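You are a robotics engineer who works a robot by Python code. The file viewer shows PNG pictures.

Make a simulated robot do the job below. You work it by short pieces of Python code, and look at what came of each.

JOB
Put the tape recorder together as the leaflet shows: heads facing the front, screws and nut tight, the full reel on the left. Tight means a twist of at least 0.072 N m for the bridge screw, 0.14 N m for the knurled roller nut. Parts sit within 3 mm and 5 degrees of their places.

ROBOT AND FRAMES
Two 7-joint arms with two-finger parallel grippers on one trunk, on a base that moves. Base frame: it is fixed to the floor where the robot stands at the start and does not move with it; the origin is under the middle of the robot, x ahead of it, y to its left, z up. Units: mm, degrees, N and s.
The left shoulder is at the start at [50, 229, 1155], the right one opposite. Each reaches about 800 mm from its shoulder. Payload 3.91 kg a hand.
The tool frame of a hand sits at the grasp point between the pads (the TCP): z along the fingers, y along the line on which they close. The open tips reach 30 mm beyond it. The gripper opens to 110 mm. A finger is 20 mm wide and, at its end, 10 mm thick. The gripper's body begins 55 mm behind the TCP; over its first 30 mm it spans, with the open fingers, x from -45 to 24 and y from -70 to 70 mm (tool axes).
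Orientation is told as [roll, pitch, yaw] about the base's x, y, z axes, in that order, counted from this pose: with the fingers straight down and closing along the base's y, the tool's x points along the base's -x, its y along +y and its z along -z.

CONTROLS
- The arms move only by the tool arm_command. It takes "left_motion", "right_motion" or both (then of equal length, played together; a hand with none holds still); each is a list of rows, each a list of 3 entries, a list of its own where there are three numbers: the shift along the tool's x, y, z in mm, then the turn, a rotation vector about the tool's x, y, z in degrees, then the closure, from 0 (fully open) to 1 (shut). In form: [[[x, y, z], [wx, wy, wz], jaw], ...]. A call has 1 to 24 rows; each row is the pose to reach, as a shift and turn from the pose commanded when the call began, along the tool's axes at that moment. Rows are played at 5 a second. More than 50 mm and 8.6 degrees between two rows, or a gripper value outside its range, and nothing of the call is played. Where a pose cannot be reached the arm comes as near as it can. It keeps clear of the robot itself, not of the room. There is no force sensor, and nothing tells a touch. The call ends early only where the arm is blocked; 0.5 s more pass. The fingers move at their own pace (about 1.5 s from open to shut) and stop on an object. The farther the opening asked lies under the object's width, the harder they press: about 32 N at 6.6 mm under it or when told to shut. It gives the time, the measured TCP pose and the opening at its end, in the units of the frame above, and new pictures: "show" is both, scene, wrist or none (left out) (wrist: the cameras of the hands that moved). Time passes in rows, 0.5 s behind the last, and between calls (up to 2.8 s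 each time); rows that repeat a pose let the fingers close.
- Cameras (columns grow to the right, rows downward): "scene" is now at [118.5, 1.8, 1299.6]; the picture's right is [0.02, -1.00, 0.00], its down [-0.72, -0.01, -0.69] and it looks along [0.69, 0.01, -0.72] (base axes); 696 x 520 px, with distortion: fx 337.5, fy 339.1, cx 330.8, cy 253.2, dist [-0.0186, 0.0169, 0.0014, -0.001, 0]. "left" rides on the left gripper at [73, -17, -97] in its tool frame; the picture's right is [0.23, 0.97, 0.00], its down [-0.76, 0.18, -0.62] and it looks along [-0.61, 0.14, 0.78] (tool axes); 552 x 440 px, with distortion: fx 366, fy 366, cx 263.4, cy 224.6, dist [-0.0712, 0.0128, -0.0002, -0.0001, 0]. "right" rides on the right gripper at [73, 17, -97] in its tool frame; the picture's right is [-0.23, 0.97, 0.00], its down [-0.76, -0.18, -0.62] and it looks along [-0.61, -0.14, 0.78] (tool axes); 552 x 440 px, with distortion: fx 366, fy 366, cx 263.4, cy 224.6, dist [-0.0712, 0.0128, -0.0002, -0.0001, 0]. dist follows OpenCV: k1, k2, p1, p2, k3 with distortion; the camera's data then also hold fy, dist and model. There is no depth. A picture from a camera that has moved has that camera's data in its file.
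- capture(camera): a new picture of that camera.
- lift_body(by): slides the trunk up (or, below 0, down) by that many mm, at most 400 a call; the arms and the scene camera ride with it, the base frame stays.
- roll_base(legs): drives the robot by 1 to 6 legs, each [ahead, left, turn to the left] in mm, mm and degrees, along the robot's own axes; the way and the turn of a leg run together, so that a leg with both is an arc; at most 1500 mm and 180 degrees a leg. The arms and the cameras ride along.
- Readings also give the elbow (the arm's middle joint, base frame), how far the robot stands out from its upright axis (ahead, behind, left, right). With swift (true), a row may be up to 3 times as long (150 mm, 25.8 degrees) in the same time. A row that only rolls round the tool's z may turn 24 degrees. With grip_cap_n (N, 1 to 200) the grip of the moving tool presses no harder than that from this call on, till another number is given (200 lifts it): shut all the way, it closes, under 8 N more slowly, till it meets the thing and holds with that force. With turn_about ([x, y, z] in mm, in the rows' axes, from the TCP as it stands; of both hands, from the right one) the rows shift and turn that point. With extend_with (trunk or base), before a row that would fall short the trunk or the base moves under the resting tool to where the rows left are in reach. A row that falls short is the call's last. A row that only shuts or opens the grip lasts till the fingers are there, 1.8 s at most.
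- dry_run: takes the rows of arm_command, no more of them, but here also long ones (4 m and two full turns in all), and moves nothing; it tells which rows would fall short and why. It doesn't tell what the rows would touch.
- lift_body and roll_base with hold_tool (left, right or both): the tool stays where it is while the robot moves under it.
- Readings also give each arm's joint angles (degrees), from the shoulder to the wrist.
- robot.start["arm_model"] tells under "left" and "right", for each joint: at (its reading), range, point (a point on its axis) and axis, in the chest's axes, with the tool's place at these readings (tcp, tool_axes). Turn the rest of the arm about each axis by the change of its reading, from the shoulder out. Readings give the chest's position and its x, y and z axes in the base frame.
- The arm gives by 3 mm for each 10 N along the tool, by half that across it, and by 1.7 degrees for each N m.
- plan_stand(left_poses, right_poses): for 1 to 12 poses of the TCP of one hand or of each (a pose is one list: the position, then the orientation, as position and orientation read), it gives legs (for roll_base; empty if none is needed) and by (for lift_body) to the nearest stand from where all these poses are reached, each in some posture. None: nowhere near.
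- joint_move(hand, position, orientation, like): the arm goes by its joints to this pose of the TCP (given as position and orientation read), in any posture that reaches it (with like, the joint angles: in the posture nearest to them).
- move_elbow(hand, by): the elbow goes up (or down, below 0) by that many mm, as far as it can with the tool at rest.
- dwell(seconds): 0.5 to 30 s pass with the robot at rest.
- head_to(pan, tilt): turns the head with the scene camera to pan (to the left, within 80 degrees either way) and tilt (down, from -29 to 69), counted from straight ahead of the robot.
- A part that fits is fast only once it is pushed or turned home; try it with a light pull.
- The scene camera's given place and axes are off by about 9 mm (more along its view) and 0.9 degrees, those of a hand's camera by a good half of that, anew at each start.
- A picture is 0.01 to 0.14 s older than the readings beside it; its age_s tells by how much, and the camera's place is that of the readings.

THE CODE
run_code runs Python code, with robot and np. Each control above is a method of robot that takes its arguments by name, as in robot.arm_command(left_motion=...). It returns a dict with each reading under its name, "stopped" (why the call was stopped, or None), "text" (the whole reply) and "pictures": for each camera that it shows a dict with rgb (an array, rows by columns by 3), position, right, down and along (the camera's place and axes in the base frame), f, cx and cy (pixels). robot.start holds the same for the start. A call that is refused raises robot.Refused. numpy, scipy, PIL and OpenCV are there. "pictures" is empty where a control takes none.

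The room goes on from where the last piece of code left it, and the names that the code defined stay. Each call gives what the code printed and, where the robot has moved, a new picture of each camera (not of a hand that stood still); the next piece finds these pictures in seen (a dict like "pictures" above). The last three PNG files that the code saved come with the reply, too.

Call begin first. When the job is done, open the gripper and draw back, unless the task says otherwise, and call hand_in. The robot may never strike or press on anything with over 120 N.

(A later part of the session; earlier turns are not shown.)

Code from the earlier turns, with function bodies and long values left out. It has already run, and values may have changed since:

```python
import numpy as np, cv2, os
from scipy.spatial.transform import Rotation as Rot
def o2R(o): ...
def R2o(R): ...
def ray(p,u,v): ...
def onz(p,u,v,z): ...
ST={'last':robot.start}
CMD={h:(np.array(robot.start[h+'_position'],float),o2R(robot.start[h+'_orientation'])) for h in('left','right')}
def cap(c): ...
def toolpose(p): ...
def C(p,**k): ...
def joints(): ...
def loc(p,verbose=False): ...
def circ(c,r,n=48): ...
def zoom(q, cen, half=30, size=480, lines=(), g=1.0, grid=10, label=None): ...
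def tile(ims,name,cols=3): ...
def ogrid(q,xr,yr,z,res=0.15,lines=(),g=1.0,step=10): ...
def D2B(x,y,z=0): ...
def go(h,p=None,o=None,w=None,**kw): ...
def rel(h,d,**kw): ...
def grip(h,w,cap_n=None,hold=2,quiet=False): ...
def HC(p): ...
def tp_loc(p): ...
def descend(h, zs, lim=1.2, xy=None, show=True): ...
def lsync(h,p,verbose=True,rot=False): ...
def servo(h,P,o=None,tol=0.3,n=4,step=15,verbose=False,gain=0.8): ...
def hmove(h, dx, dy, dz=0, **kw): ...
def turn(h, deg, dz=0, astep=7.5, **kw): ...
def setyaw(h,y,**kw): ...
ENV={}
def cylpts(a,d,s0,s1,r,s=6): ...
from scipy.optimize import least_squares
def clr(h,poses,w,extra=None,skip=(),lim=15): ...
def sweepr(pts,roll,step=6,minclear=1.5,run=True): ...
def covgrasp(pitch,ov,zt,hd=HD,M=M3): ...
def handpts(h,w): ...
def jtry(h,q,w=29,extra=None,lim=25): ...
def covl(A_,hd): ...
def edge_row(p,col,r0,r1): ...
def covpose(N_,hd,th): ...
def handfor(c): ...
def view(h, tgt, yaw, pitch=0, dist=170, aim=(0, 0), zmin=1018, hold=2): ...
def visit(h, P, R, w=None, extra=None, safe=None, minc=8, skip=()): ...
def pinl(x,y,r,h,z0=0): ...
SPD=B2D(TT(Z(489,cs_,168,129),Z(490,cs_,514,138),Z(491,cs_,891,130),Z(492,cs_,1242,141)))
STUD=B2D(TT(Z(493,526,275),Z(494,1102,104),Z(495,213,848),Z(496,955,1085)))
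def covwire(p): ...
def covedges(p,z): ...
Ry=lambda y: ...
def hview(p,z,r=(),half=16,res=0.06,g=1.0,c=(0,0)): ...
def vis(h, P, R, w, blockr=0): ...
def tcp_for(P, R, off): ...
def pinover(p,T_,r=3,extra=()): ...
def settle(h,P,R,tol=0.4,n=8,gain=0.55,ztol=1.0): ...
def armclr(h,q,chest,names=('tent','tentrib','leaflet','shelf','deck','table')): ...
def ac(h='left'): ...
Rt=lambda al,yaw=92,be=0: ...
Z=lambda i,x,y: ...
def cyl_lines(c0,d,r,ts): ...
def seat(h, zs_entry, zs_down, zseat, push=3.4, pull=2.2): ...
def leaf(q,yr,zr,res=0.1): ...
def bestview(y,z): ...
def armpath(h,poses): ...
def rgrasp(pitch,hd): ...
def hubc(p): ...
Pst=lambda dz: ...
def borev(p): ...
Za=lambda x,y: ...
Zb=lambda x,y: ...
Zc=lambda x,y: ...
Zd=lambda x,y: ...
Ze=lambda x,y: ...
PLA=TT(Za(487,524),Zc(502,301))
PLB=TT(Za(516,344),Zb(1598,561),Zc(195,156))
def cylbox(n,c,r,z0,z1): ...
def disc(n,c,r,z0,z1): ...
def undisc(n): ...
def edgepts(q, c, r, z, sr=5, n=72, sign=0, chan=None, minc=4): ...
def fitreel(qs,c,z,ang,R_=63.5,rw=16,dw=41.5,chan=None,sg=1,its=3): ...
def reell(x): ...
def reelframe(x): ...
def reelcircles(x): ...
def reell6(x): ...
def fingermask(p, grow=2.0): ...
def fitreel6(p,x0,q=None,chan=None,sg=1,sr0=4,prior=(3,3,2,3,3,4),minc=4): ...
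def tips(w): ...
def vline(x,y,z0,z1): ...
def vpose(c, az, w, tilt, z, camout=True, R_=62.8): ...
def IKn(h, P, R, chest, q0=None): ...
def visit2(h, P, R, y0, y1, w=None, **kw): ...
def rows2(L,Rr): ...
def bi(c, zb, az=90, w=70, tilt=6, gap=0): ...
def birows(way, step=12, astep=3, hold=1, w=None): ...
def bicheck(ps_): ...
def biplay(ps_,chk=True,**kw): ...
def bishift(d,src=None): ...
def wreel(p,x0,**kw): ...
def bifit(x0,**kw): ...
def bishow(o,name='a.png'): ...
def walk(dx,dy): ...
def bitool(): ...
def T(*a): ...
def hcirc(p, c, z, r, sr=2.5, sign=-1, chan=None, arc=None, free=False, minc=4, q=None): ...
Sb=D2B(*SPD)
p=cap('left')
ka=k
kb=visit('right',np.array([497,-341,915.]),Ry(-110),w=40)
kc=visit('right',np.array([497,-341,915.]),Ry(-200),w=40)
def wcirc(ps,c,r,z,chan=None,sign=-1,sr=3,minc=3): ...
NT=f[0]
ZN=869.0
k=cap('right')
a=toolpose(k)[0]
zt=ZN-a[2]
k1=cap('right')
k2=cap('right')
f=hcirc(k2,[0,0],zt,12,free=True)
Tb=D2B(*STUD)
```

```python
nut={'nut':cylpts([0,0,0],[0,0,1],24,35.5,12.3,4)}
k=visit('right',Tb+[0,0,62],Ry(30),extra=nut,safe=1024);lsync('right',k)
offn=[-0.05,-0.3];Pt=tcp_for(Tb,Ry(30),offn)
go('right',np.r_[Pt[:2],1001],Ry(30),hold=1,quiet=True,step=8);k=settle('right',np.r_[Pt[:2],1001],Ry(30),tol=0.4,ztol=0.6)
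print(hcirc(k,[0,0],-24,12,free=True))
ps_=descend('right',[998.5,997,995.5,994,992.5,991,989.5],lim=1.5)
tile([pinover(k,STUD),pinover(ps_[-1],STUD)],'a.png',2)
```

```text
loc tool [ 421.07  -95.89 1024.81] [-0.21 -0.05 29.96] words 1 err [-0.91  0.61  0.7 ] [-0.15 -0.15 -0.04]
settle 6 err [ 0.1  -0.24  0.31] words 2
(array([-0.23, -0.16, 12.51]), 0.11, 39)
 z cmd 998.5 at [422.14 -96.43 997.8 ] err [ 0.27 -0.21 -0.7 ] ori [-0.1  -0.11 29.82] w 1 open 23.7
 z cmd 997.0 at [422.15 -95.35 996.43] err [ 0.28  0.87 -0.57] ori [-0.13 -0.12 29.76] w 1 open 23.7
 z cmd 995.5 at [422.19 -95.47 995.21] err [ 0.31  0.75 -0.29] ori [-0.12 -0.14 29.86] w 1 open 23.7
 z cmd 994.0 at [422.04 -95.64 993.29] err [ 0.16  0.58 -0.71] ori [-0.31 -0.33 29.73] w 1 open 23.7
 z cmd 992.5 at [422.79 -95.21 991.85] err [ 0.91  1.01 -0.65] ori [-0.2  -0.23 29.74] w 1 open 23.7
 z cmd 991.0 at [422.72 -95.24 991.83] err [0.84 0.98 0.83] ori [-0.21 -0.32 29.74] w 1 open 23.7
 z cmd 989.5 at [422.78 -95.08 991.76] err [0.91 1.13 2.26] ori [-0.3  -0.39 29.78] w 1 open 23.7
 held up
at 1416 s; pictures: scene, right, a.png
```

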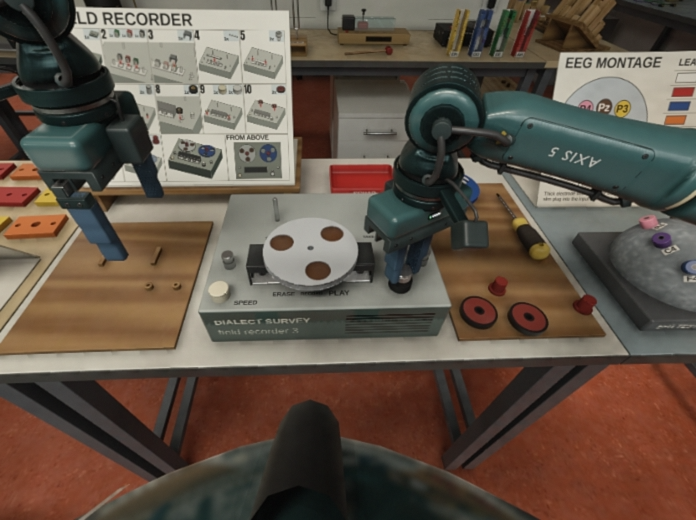

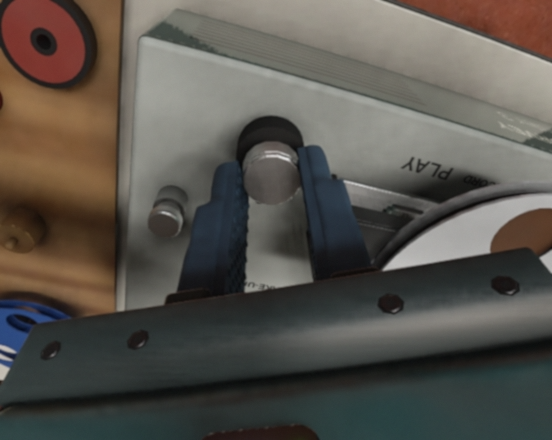

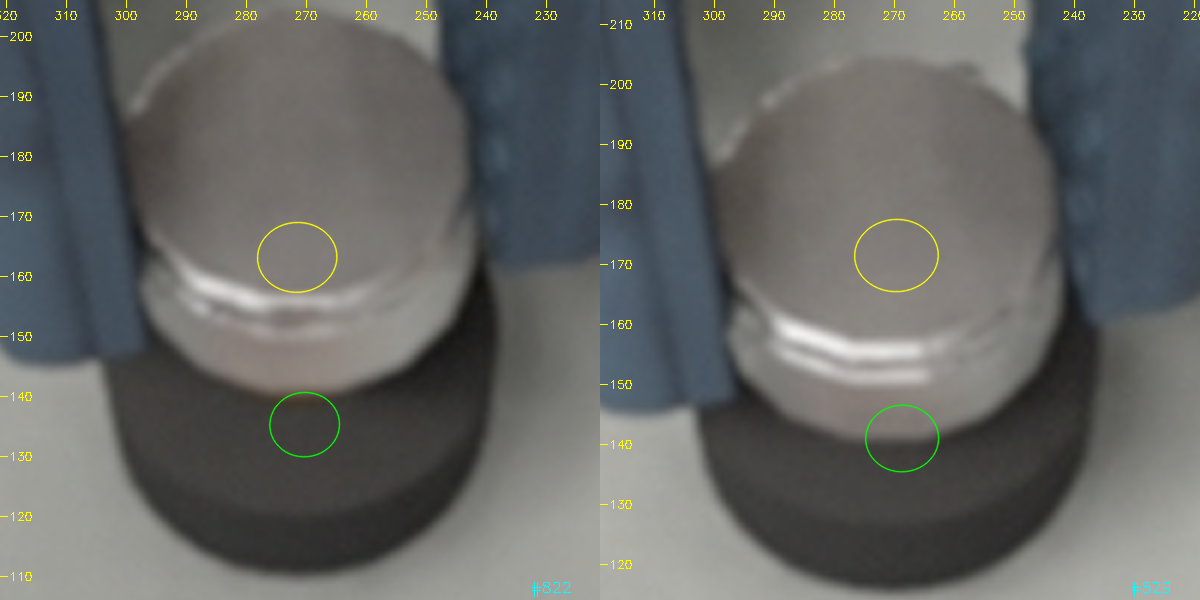

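```python
def rlook(tag='',h='right'):
    p=cap(h);a,R=tp_loc(p);er=Rot.from_matrix(R@CMD[h][1].T).as_rotvec(degrees=True)
    print(tag,'yaw %.0f'%R2o(R)[2],'at',np.round(a,2),'lag',np.round(a-CMD[h][0],2),'rot',np.round(er,2),'w',p['nw'],'open',p['open']);return p,a,er
go('right',np.r_[CMD['right'][0][:2]+[0.3,0.4],990.2],hold=1,quiet=True,chk=False)
ps_=[]
for i in range(6):
    turn('right',-48,astep=4,hold=1,quiet=True);p,a,er=rlook();ps_.append(p)
    if er[2]>0.8: print('twist');break
tile([zoom(HC(p),[0,0,-24],half=55,size=400) for p in ps_],'a.png')
```

```text
yaw -18 at [422.75 -96.15 992.22] lag [ 0.57 -0.33  2.02] rot [-0.22 -0.31 -0.06] w 2 open 23.7
 yaw -66 at [422.25 -96.89 992.48] lag [ 0.07 -1.07  2.28] rot [-0.37 -0.29  0.24] w 2 open 23.7
 yaw -114 at [421.24 -96.25 991.76] lag [-0.94 -0.44  1.56] rot [-0.15 -0.18  0.09] w 0 open 23.7
 yaw -162 at [421.71 -96.14 991.9 ] lag [-0.47 -0.32  1.7 ] rot [-0.19 -0.17  0.05] w 0 open 23.7
 yaw 150 at [421.3  -95.69 991.71] lag [-0.88  0.13  1.51] rot [-0.17 -0.18  0.29] w 1 open 23.7
 yaw 102 at [421.57 -95.72 991.93] lag [-0.6   0.1   1.73] rot [-0.09 -0.07  0.23] w 4 open 23.7
at 1425 s; pictures: scene, right, a.png
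```

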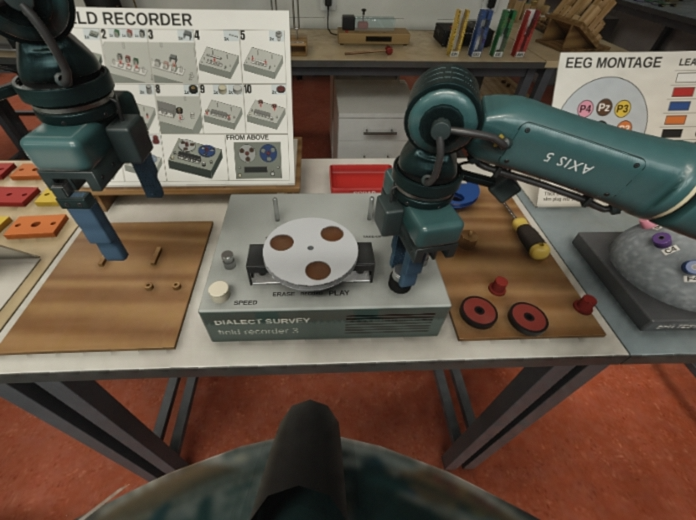

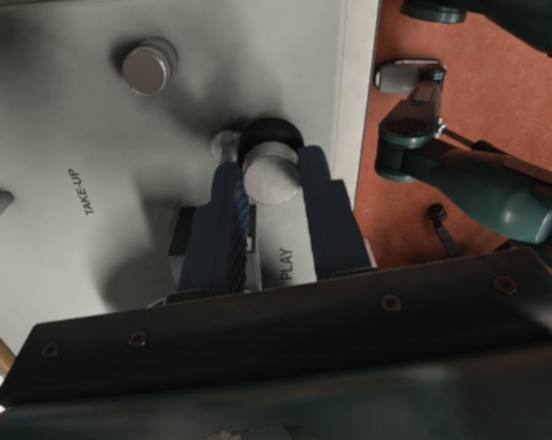

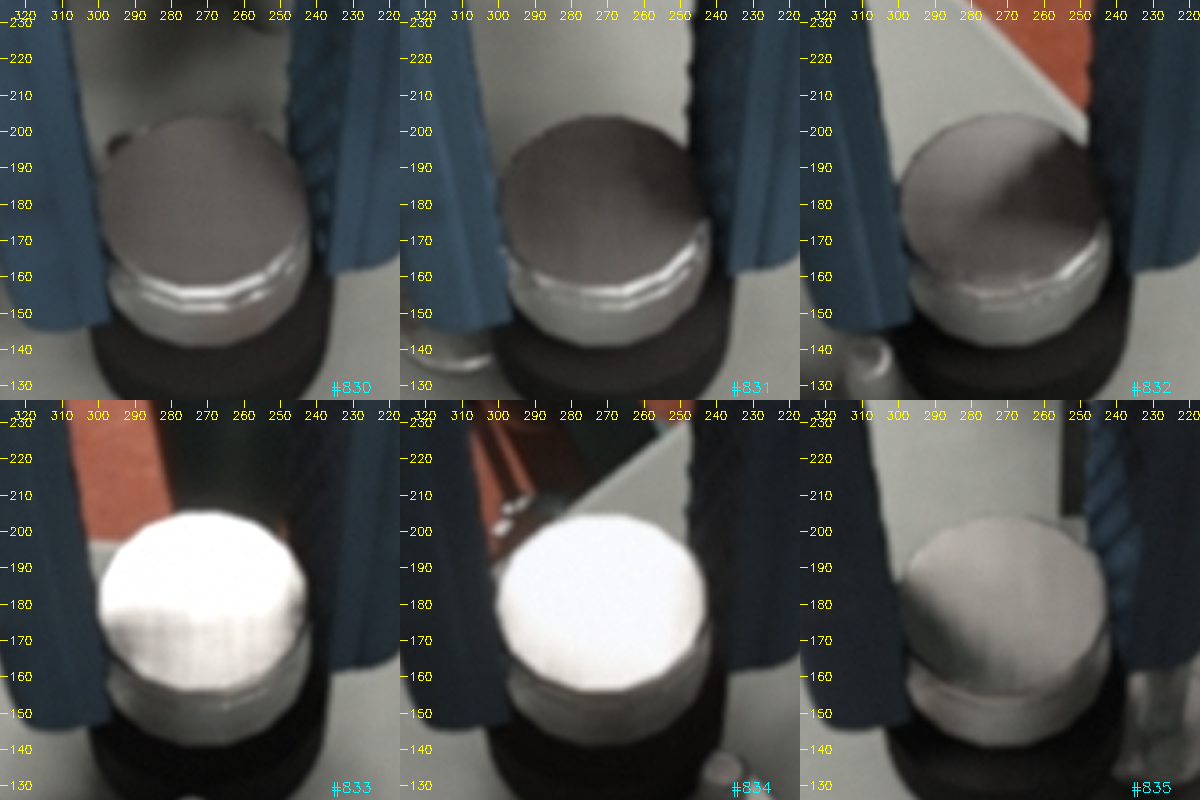

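```python
for z in (992,993.2,994.2,991.8):
    go('right',np.r_[CMD['right'][0][:2],z],hold=1,quiet=True,chk=False);rlook('z %.1f'%z)
```

```text
z 992.0 yaw 102 at [421.6  -95.71 991.91] lag [-0.58  0.11 -0.09] rot [-0.1  -0.06  0.13] w 4 open 23.7
z 993.2 yaw 102 at [421.61 -95.73 991.92] lag [-0.57  0.08 -1.28] rot [-0.1  -0.04  0.12] w 4 open 23.7
z 994.2 yaw 102 at [421.6  -95.75 991.95] lag [-0.57  0.07 -2.25] rot [-0.09 -0.04  0.12] w 4 open 23.7
z 991.8 yaw 102 at [421.63 -95.78 991.9 ] lag [-0.55  0.04  0.1 ] rot [-0.04 -0.05  0.12] w 4 open 23.7
at 1427 s; pictures: scene
```

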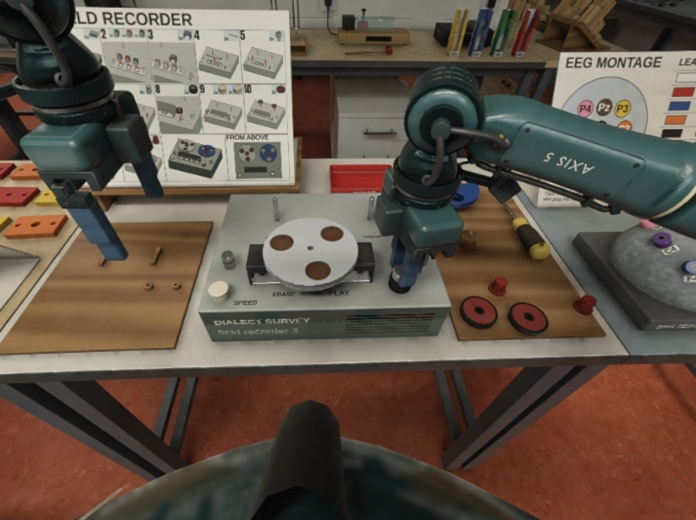

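```python
grip('right',32,hold=2,quiet=True);rel('right',[0,0,50],hold=0,quiet=True,step=12,chk=False)
visit('right',np.array([450,-330,1040.]),Ry(-200),w=40)
cylbox('stud',Tb,12.5,933,968.5)
p=visit2('left',Tb+[0,0,65],Ry(255),270,255,w=32);lsync('left',p);joints()
p=servo('left',np.r_[Tb[:2],1005],Ry(255),tol=0.4)
a=tp_loc(p)[0]
tile([pinover(p,STUD,extra=[circ([Tb[0],Tb[1],967.9],12.2),circ([Tb[0],Tb[1],956.5],12.2),circ([Tb[0],Tb[1],952.3],16)])],'a.png')
```

```text
left pos [ 419.9  -97.4 1024.4] ori [  -0.4    0.1 -105. ] open 31.5 err [-2.08 -0.9  -2.71] t 1433.7 stopped None
loc tool [ 419.    -98.28 1025.65] [  -0.38    0.09 -104.98] words 3 err [-2.99 -1.77 -1.46] [0.19 0.34 0.02]
left [108.9, -5.5, -103.1, 78.6, -68.0, 80.1, 154.9] elbow [350.0, 188.8, 1259.9]
right [86.8, 64.8, -74.0, 102.2, -88.5, 102.9, 57.4] elbow [209.1, -491.0, 1163.7]
chest [8.6, 9.6, 1165.7]
servo n 4 at [ 422.59  -96.08 1005.55] err [0.6  0.42 0.55] rot [0.09 0.27 0.08] words 3
at 1436 s; pictures: scene, right, left, a.png
```

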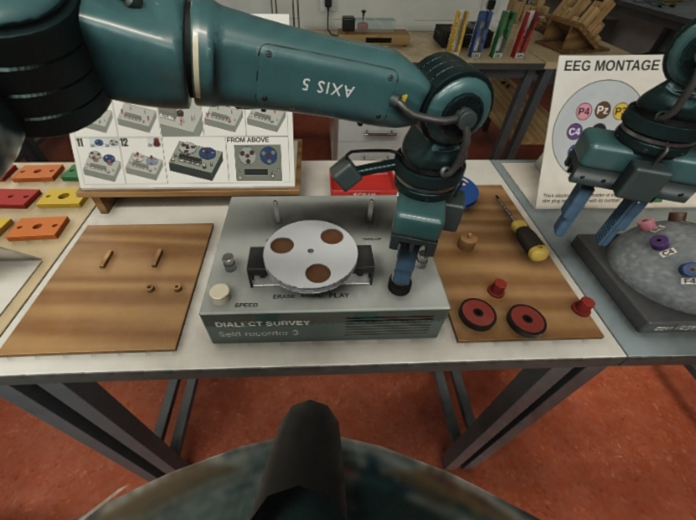

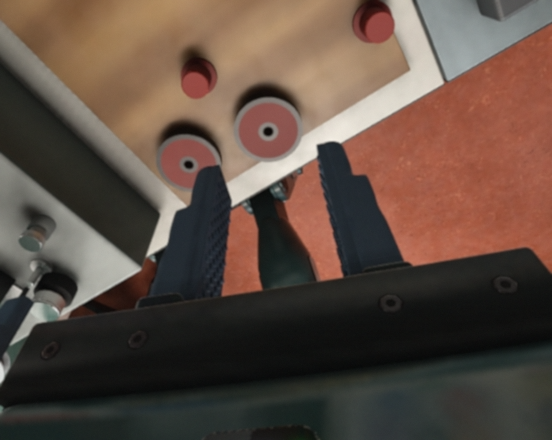

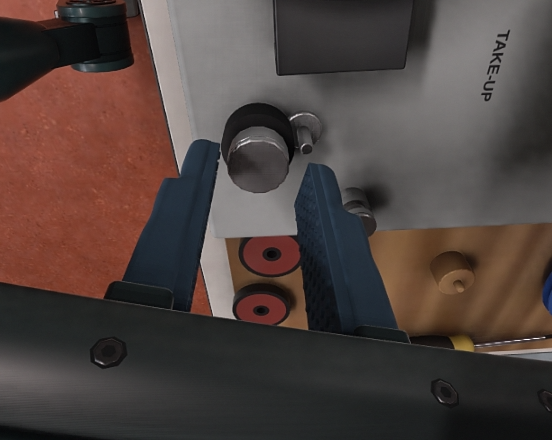

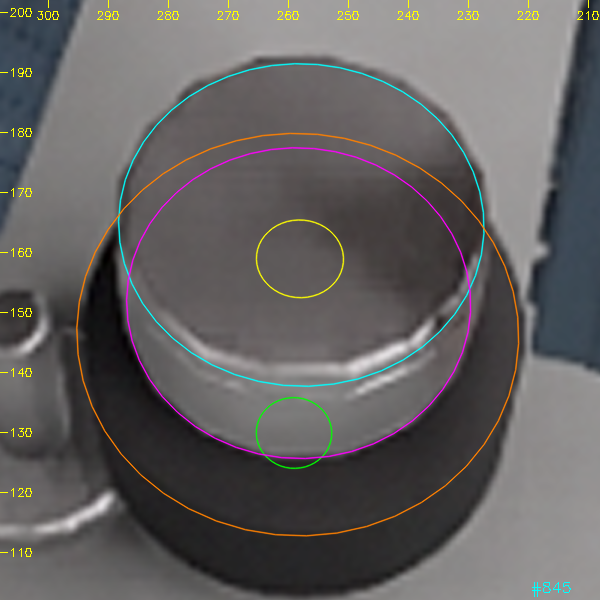

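```python
def nutz(p):
    q=loc(p);e=edgepts(q,Tb[:2],12.1,NZ[0],sr=2.2,n=120,minc=6);m=fingermask(p,1);O=[];D_=[]
    for a in e:
        o_,d_=ray(q,*a);P=o_+d_*(NZ[0]-o_[2])/d_[2]
        if not m[int(a[1]),int(a[0])] and (P[:2]-Tb[:2])@d_[:2]/np.linalg.norm(d_[:2])>7: O.append(o_);D_.append(d_)
    O=np.array(O);D_=np.array(D_)
    s=least_squares(lambda z:np.linalg.norm((O+D_*((z[0]-O[:,2])/D_[:,2])[:,None])[:,:2]-Tb[:2],axis=1)-12.1,[NZ[0]],loss='cauchy',f_scale=0.2);NZ[0]=s.x[0];return round(s.x[0]-933,2)
NZ=[969.0]
go('left',np.r_[Tb[:2],988.7],hold=1,quiet=True,step=5,chk=False);p=settle('left',np.r_[Tb[:2],988.7],Ry(255),tol=0.45,ztol=0.5);print('top',nutz(p))
def nstroke(F,y0=255,y1=-15,n=3):
    ps_=[]
    setyaw('left',y0,hold=1,quiet=True);p,a,er=rlook('open','left');print('   top',nutz(p));ps_.append(p)
    grip('left',0,F,hold=3,quiet=True)
    for i in range(n):
        turn('left',(y1-y0)/n,astep=4,hold=1,quiet=True,chk=(i==0));p,a,er=rlook('   ','left');ps_.append(p)
        if er[2]>0.7: break
    grip('left',31.5,hold=1,quiet=True);return ps_
ps_=nstroke(14);ps_+=nstroke(14)
tile([zoom(HC(p),[0,0,-22],half=50,size=350) for p in ps_],'a.png',4)
```

```text
settle 0 err [0.04 0.27 0.14] words 3
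top 35.94
open yaw -105 at [422.02 -96.23 988.84] lag [0.04 0.27 0.14] rot [0.08 0.32 0.11] w 3 open 31.5
   top 35.93
    yaw 165 at [422.32 -95.84 988.78] lag [0.34 0.66 0.08] rot [ 0.06 -0.03 -0.18] w 0 open 24.1
    yaw 75 at [421.99 -96.3  988.79] lag [0.01 0.21 0.09] rot [-0.27  0.16 -0.43] w 3 open 24.1
    yaw -15 at [421.74 -96.52 988.48] lag [-0.24 -0.02 -0.22] rot [-0.08  0.22 -0.26] w 1 open 24.1
open yaw -105 at [422.26 -96.06 989.63] lag [0.27 0.44 0.93] rot [ 0.01  0.05 -0.05] w 3 open 31.3
   top 35.56
    yaw 165 at [423.01 -95.69 989.13] lag [1.02 0.81 0.43] rot [ 0.09  0.05 -0.15] w 0 open 24.5
    yaw 75 at [422.31 -96.13 988.45] lag [ 0.32  0.37 -0.25] rot [-0.08  0.28 -0.35] w 3 open 24.4
    yaw -15 at [422.71 -96.42 987.95] lag [ 0.72  0.08 -0.75] rot [-0.01  0.15 -0.36] w 1 open 24.4
at 1459 s; pictures: scene, left, a.png
```

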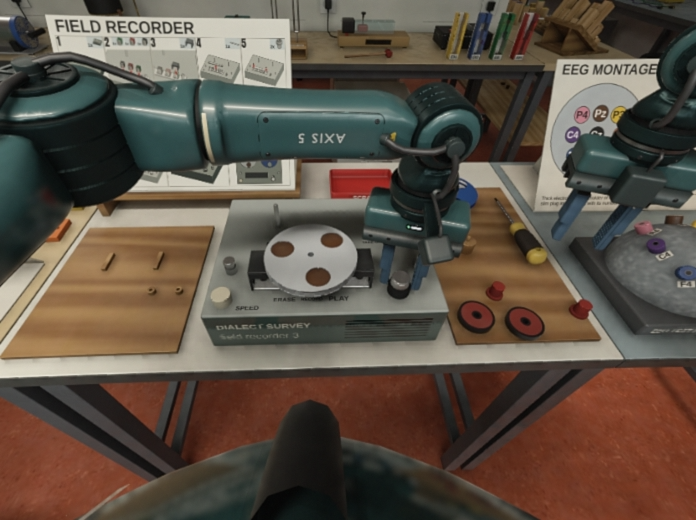

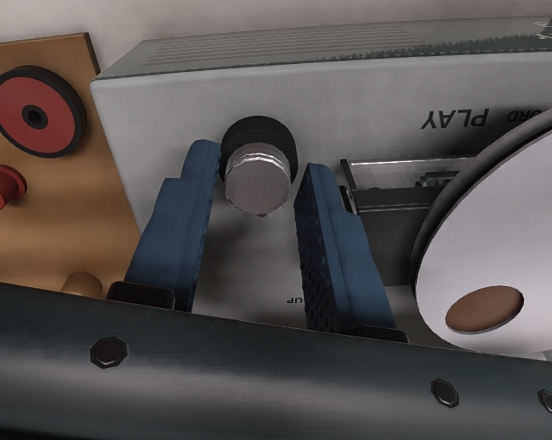

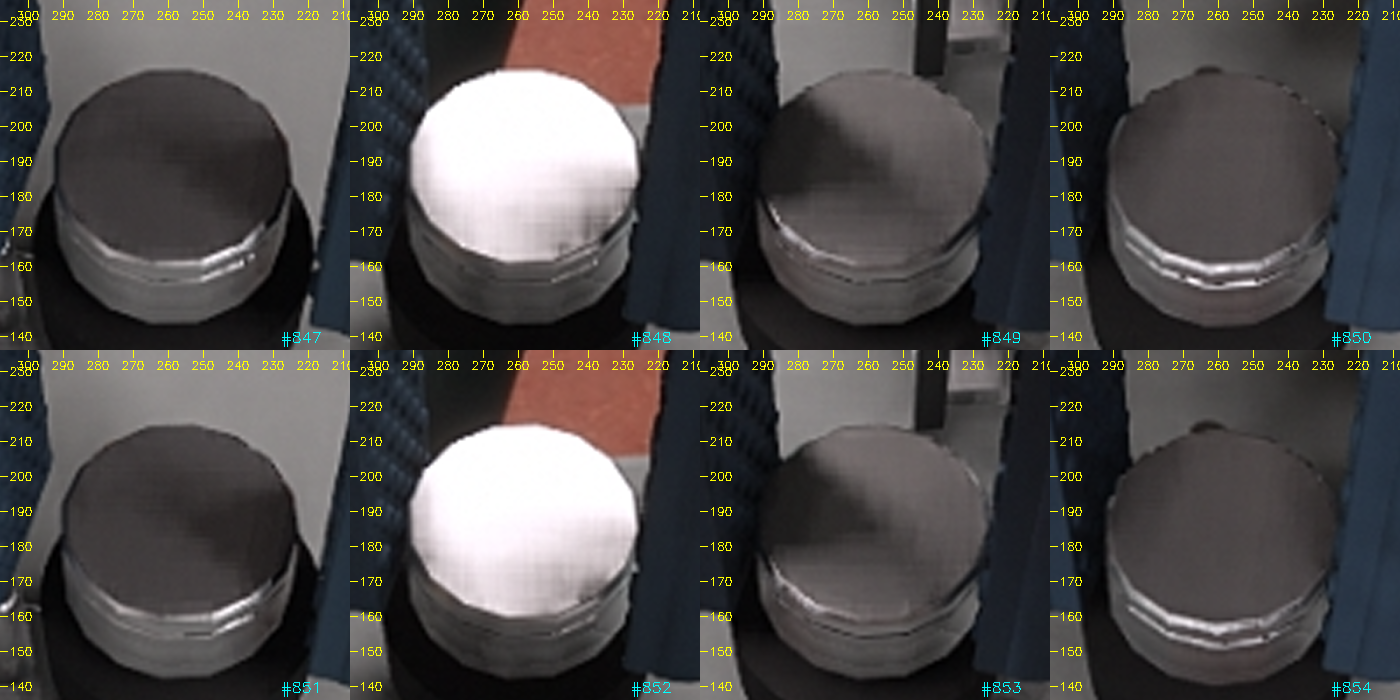

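```python
al=[]
for j in range(3):
    ps_=nstroke(14);al+=ps_
    er=Rot.from_matrix(tp_loc(ps_[-1])[1]@ps_[-1]['cmd'][1].T).as_rotvec(degrees=True)
    if er[2]>-0.05: break
tile([zoom(HC(p),[0,0,-24],half=50,size=350) for p in al],'a.png',4)
```

```text
open yaw -105 at [422.93 -96.16 988.96] lag [0.95 0.34 0.26] rot [-0.16 -0.   -0.06] w 3 open 31.2
   top 34.11
    yaw 165 at [423.07 -96.27 989.4 ] lag [1.09 0.23 0.7 ] rot [ 0.12  0.15 -0.36] w 0 open 24.0
    yaw 75 at [421.99 -96.46 989.11] lag [0.   0.05 0.41] rot [-0.32  0.08 -0.22] w 3 open 24.0
    yaw -15 at [421.84 -96.32 988.87] lag [-0.15  0.18  0.17] rot [-0.22  0.38 -0.36] w 1 open 23.9
open yaw -105 at [422.37 -95.77 989.6 ] lag [0.39 0.73 0.9 ] rot [-0.13  0.16 -0.07] w 3 open 31.1
   top 33.62
    yaw 165 at [423.04 -96.23 988.65] lag [ 1.06  0.27 -0.05] rot [ 0.27 -0.17 -0.24] w 0 open 24.4
    yaw 75 at [421.38 -97.03 989.79] lag [-0.6  -0.53  1.09] rot [-0.3   0.06 -0.16] w 3 open 24.4
    yaw -15 at [421.55 -96.31 988.83] lag [-0.44  0.2   0.13] rot [-0.02  0.13 -0.27] w 1 open 24.4
open yaw -105 at [422.6  -96.04 989.13] lag [0.61 0.47 0.43] rot [-0.    0.17 -0.12] w 3 open 31.3
   top 32.95
    yaw 165 at [422.19 -96.11 989.3 ] lag [0.2 0.4 0.6] rot [ 0.08  0.07 -0.06] w 0 open 24.2
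    yaw 75 at [422.06 -96.22 989.97] lag [0.08 0.28 1.27] rot [ 0.12 -0.02  0.04] w 3 open 24.1
    yaw -15 at [421.84 -96.43 989.29] lag [-0.15  0.08  0.59] rot [-0.05  0.22 -0.07] w 1 open 24.1
at 1496 s; pictures: scene, a.png
```

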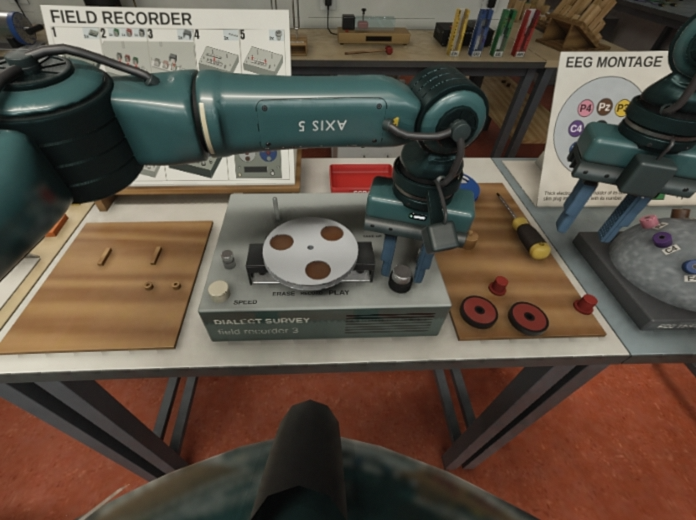

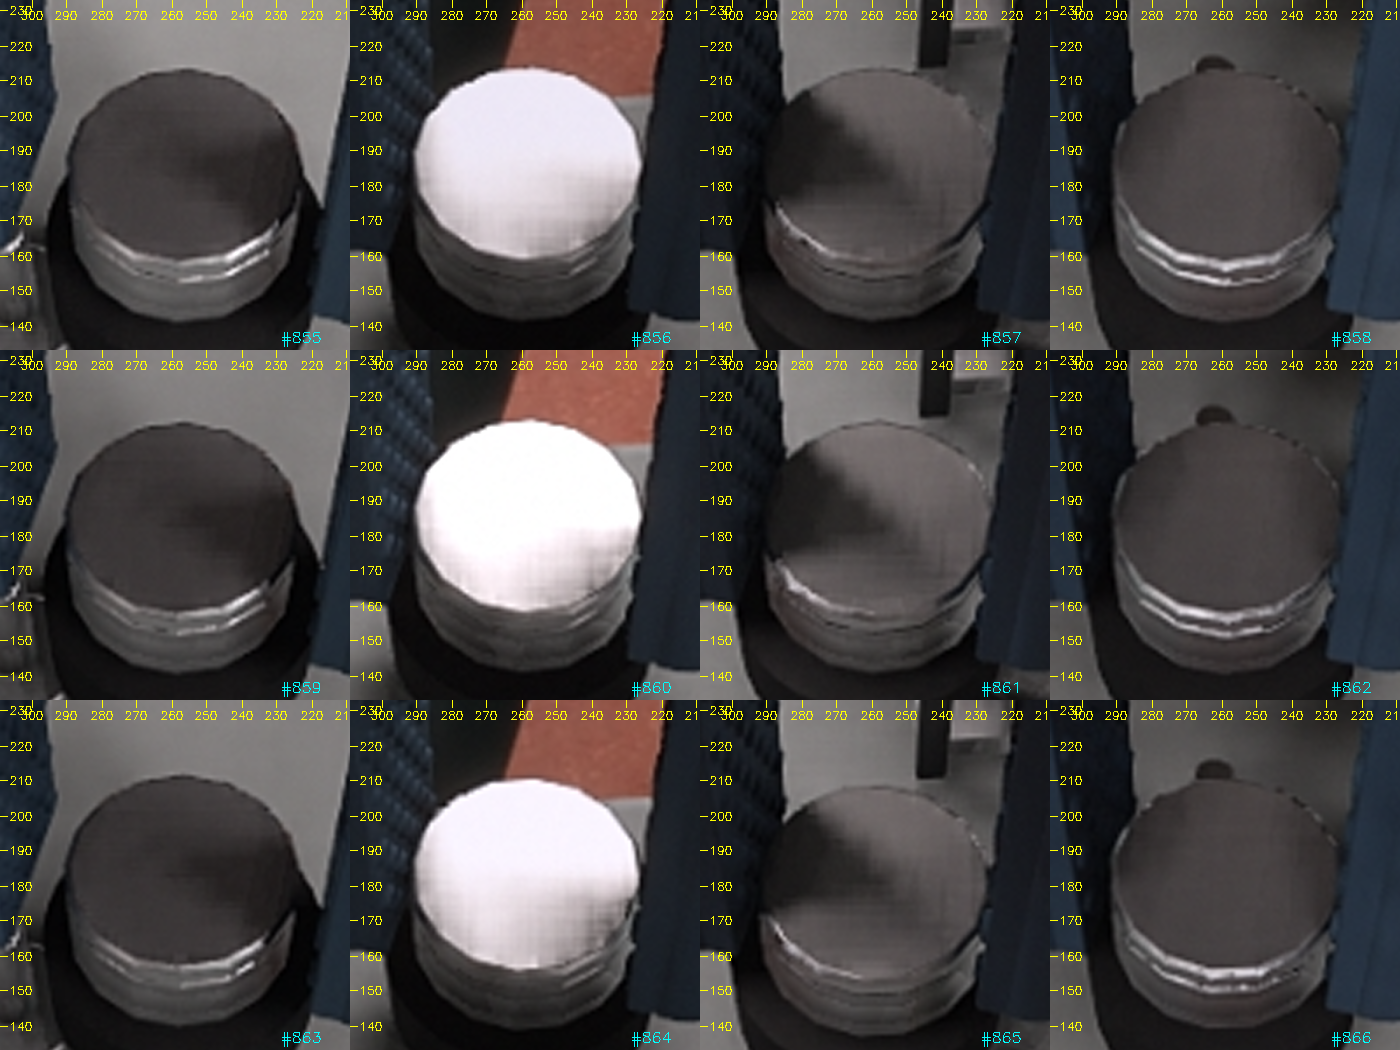

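```python
setyaw('left',125,hold=1,quiet=True);p=settle('left',np.r_[Tb[:2],988.2],Ry(125),tol=0.45,ztol=0.5)
def ylag(n,step):
    L=[];ps_=[]
    for i in range(n):
        turn('left',step,astep=3,hold=1,quiet=True,chk=False);p=cap('left');a,R=tp_loc(p);ps_.append(p)
        L.append((Rot.from_matrix(R@CMD['left'][1].T).as_rotvec(degrees=True)[2],p['nw'],p['open']))
    return np.array(L),ps_
L0,_=ylag(8,-7.3);print('free',L0.T,L0[:,0].mean())
setyaw('left',125,hold=1,quiet=True);grip('left',0,24,hold=3,quiet=True)
L1,ps_=ylag(8,-7.3);print('24 N',L1.T,L1[:,0].mean());print('twist',(L1[2:,0].mean()-L0[2:,0].mean())/1.7)
grip('left',31.5,hold=1,quiet=True)
tile([ogrid(loc(p),(Tb[0]-15,Tb[0]+15),(Tb[1]-15,Tb[1]+15),965.3,res=0.09,g=0.7,step=10) for p in ps_],'a.png',4)
```

```text
settle 7 err [ 0.81 -0.64 -0.37] words 0
free [[-0.13 -0.33 -0.1  -0.27 -0.1  -0.4  -0.18 -0.37]
 [ 0.    0.    1.    4.    4.    4.    4.    3.  ]
 [31.8  31.8  31.8  31.8  31.8  31.8  31.8  31.8 ]] -0.23580124060699298
24 N [[ 0.23  0.36  0.09  0.16 -0.09  0.09  0.17  0.12]
 [ 0.    0.    0.    4.    4.    4.    3.    3.  ]
 [23.6  23.9  24.2  24.6  24.2  23.8  23.8  23.8 ]] 0.14366766202522693
twist 0.1950962091114657
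at 1514 s; pictures: scene, left, a.png
```

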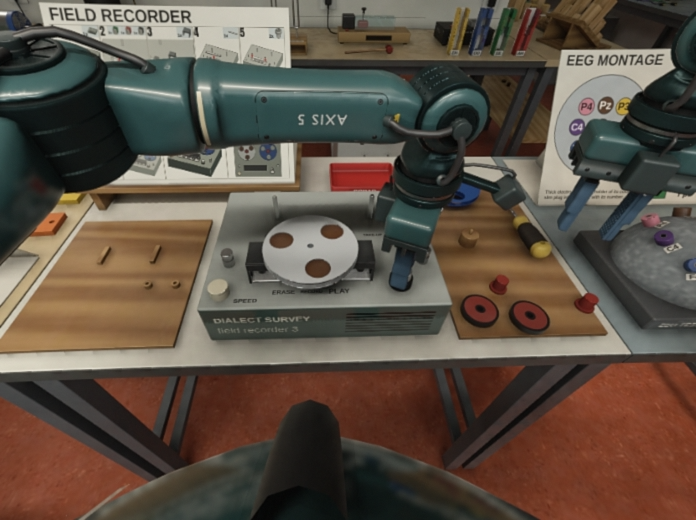

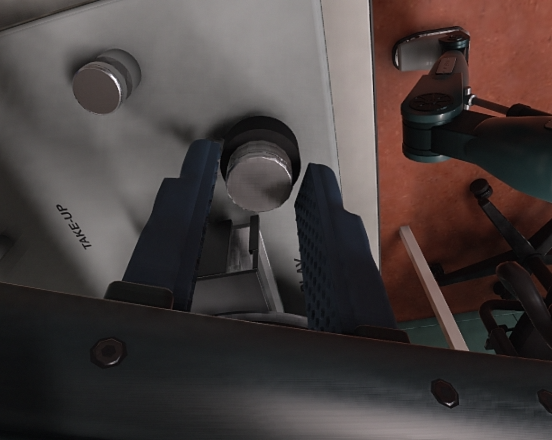

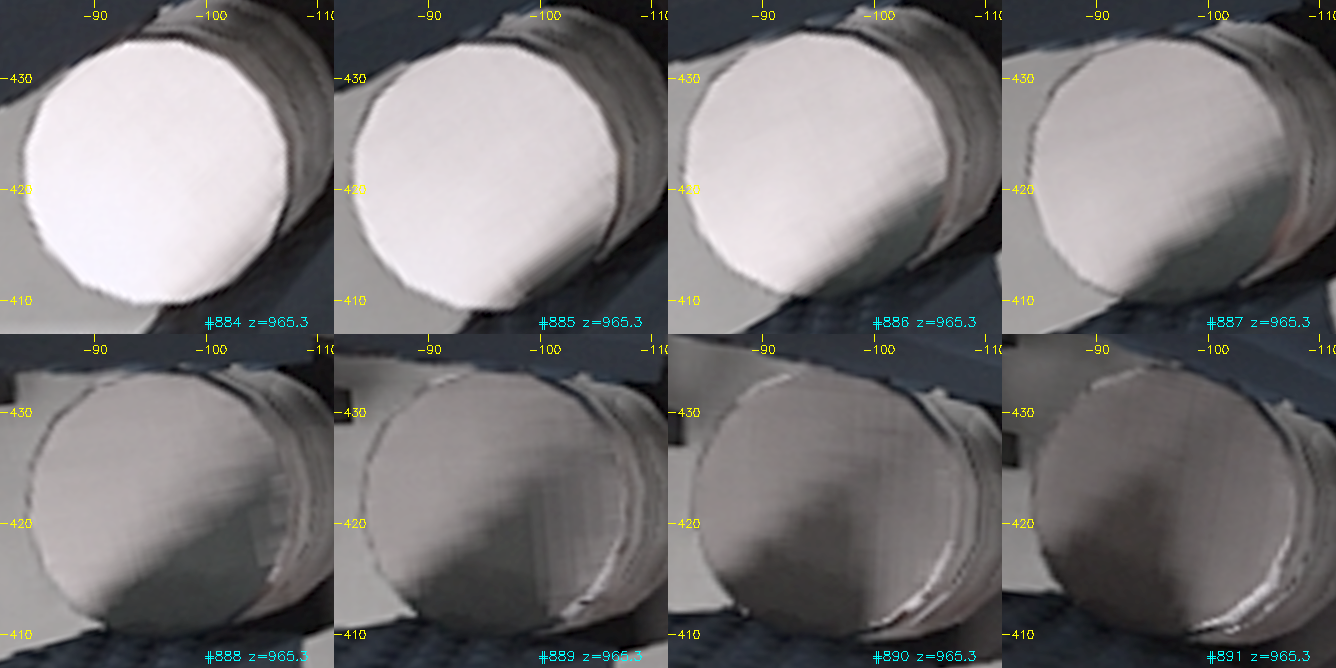

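```python
setyaw('left',102,hold=1,quiet=True)
L0,_=ylag(10,-4.1);print('free',L0.T,L0[:,0].mean())
setyaw('left',102,hold=1,quiet=True);grip('left',0,24,hold=3,quiet=True)
L1,ps_=ylag(10,-4.1);print('24 N',L1.T,L1[:,0].mean());print('twist',np.round((L1[:,0]-L0[:,0].mean())/1.7,2))
grip('left',31.5,hold=1,quiet=True)
rel('left',[0,0,25],hold=1,quiet=True,step=8,chk=False);p=cap('left');print('top',nutz(p))
tile([pinover(p,STUD,extra=[circ([Tb[0],Tb[1],965.2],12.2),circ([Tb[0],Tb[1],952.5],12.2),circ([Tb[0],Tb[1],952.3],16)])],'a.png')
```

```text
free [[ 0.08 -0.02 -0.01  0.01 -0.38 -0.17 -0.15 -0.15 -0.26  0.03]
 [ 3.    4.    4.    4.    4.    4.    4.    3.    3.    3.  ]
 [31.7  31.7  31.7  31.7  31.7  31.7  31.7  31.7  31.7  31.7 ]] -0.10207818781713354
24 N [[ 0.06  0.4  -0.05  0.14  0.03  0.49  0.2   0.11  0.22  0.12]
 [ 3.    4.    4.    4.    4.    4.    3.    3.    3.    3.  ]
 [24.1  24.1  24.   23.8  24.1  23.7  23.9  23.7  23.7  24.2 ]] 0.17072056347355194
twist [0.1  0.3  0.03 0.14 0.08 0.35 0.18 0.12 0.19 0.13]
top 33.17
at 1530 s; pictures: scene, left, a.png
```

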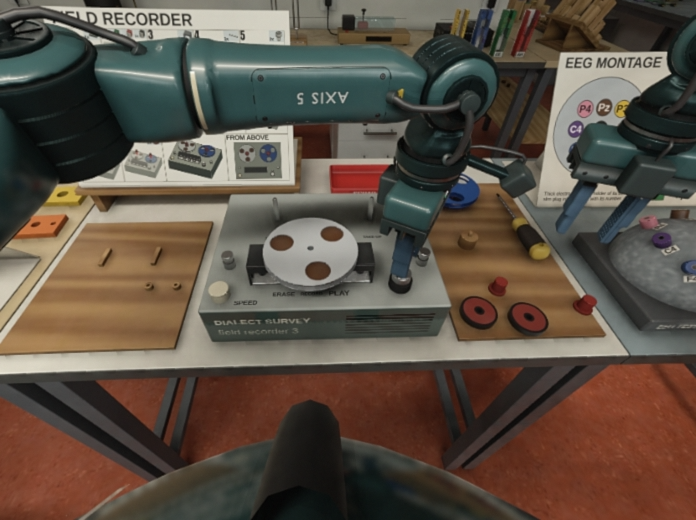

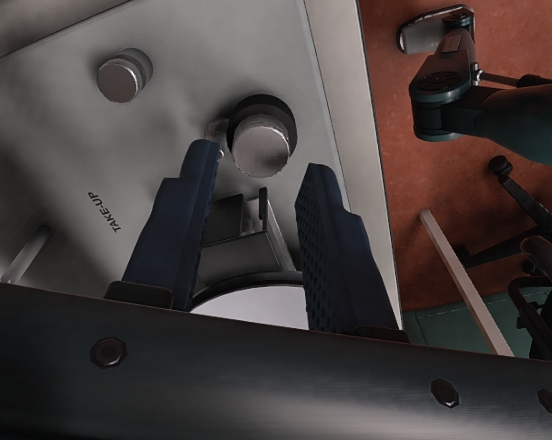

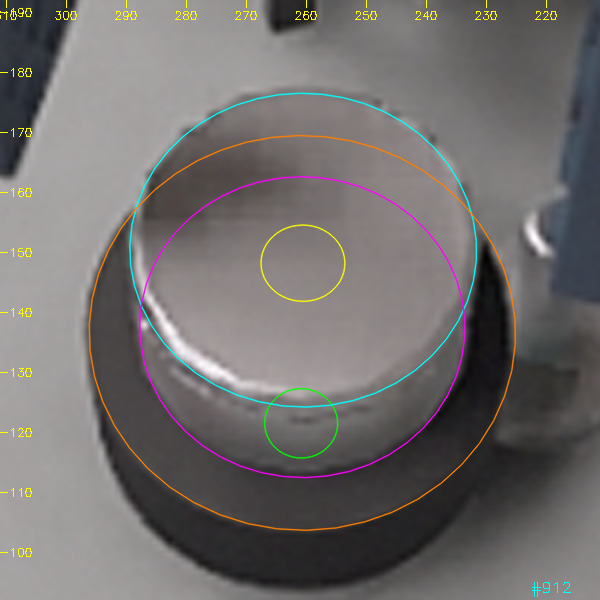

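```python
setyaw('left',102,hold=1,quiet=True)
go('left',np.r_[Tb[:2],988.2],hold=1,quiet=True,step=6,chk=False);p=settle('left',np.r_[Tb[:2],988.2],Ry(102),tol=0.45,ztol=0.5)
L0,_=ylag(12,-4.1);print('free',L0.T[0],L0[:,0].mean())
setyaw('left',102,hold=1,quiet=True);grip('left',0,200,hold=3,quiet=True)
L1,ps_=ylag(12,-4.1);print('32 N',L1.T,L1[:,0].mean());tw=(L1[:,0]-L0[:,0].mean())/1.7;print('twist',np.round(tw,2),'mean',tw.mean())
grip('left',31.5,hold=1,quiet=True)
def facet(p,z=965.6):
    q=loc(p);e=edgepts(q,Tb[:2],12.0,z,sr=1.2,n=240,minc=3);m=fingermask(p,0.5);P=np.array([onz(q,*a,z)[:2] for a in e if not m[int(a[1]),int(a[0])]])-Tb[:2]
    t=np.arctan2(P[:,1],P[:,0]);r=np.linalg.norm(P,axis=1);out=[]
    for n in (14,16,18):
        A=np.c_[np.ones_like(t),np.cos(t),np.sin(t),np.cos(2*t),np.sin(2*t),np.cos(n*t),np.sin(n*t)];s=least_squares(lambda x:A@x-r,np.r_[12,np.zeros(6)],loss='cauchy',f_scale=0.12).x
        out.append((n,round(np.hypot(*s[5:]),3),round(np.degrees(np.arctan2(s[6],s[5]))/n,1)))
    return out
for p in ps_: print([tuple(map(float,a)) for a in facet(p)])
```

```text
settle 5 err [ 0.01  0.2  -0.27] words 1
free [ 0.02 -0.14 -0.13 -0.15 -0.01 -0.02 -0.22 -0.17 -0.12  0.03 -0.21 -0.12] -0.10312884465682846
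32 N [[ 0.37  0.21  0.1   0.32  0.25  0.3   0.46  0.49  0.1   0.7   0.57  0.46]
 [ 2.    4.    4.    4.    4.    4.    3.    3.    3.    3.    3.    3.  ]
 [23.7  23.7  23.9  23.8  23.7  23.8  23.8  23.8  23.8  23.8  24.2  23.8 ]] 0.3599906658027708
twist [0.28 0.18 0.12 0.25 0.21 0.24 0.33 0.35 0.12 0.48 0.4  0.33] mean 0.2724232414468231
[(14.0, 0.044, 1.2), (16.0, 0.081, 8.2), (18.0, 0.041, -3.8)]
[(14.0, 0.066, -2.7), (16.0, 0.128, 7.4), (18.0, 0.05, -4.1)]
[(14.0, 0.042, -4.7), (16.0, 0.087, 5.9), (18.0, 0.043, -6.2)]
[(14.0, 0.062, -4.5), (16.0, 0.095, 7.6), (18.0, 0.048, -4.8)]
[(14.0, 0.09, -7.9), (16.0, 0.095, 6.1), (18.0, 0.053, -2.7)]
[(14.0, 0.08, -6.7), (16.0, 0.106, 7.5), (18.0, 0.118, -3.1)]
[(14.0, 0.068, -0.3), (16.0, 0.077, 8.7), (18.0, 0.071, -3.2)]
[(14.0, 0.088, 4.8), (16.0, 0.087, 8.8), (18.0, 0.084, 9.0)]
[(14.0, 0.093, 0.4), (16.0, 0.111, 7.4), (18.0, 0.038, -8.0)]
[(14.0, 0.107, -6.8), (16.0, 0.109, 3.4), (18.0, 0.044, -6.8)]
[(14.0, 0.063, -5.2), (16.0, 0.074, 5.3), (18.0, 0.061, -5.4)]
[(14.0, 0.057, -9.2), (16.0, 0.046, 6.2), (18.0, 0.042, -5.4)]
at 1552 s; pictures: scene, left
```

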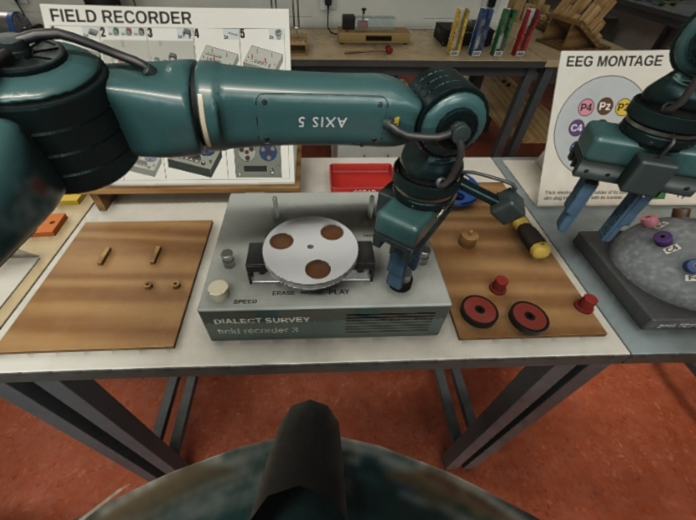

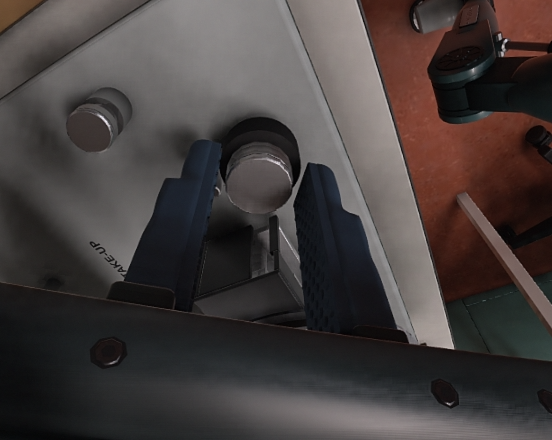

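```python
rel('left',[0,0,60],hold=0,quiet=True,step=12,chk=False)
cylbox('stud',Tb,12.7,933,966)
visit('left',np.array([430,260,1070.]),Ry(170),w=50,safe=1048);ac()
pa=visit('right',np.array([424,-268,960.]),Ry(-190),w=68)
pb=visit('right',np.array([424,-268,960.]),Ry(-90),w=68)
pc=visit('right',np.array([424,-268,960.]),Ry(-5),w=68)
fs=[]
for c in (PLA,PLB):
    f=wcirc([pa,pb,pc],c[:2],26,874,sign=1,sr=5);print(f);fs.append(f[0])
tile([zoom(C(k),[424,-268,874],half=130,size=560,g=0.8,lines=[circ(f[:3],f[3]) for f in fs]+[circ([f[0],f[1],857.5],f[3]) for f in fs]) for k in (pa,pb,pc)],'a.png')
```

```text
arm (118, 'elbow', 'tent') elbow [235.0, 485.6, 1227.0] j [111.3, 56.3, -97.9, 108.8, -75.5, 95.7, 42.4]
(array([ 427.12, -232.05,  870.68,   28.44]), 0.28, 115)
(array([ 415.47, -305.57,  872.12,   27.87]), 0.21, 120)
at 1562 s; pictures: scene, right, left, a.png
```

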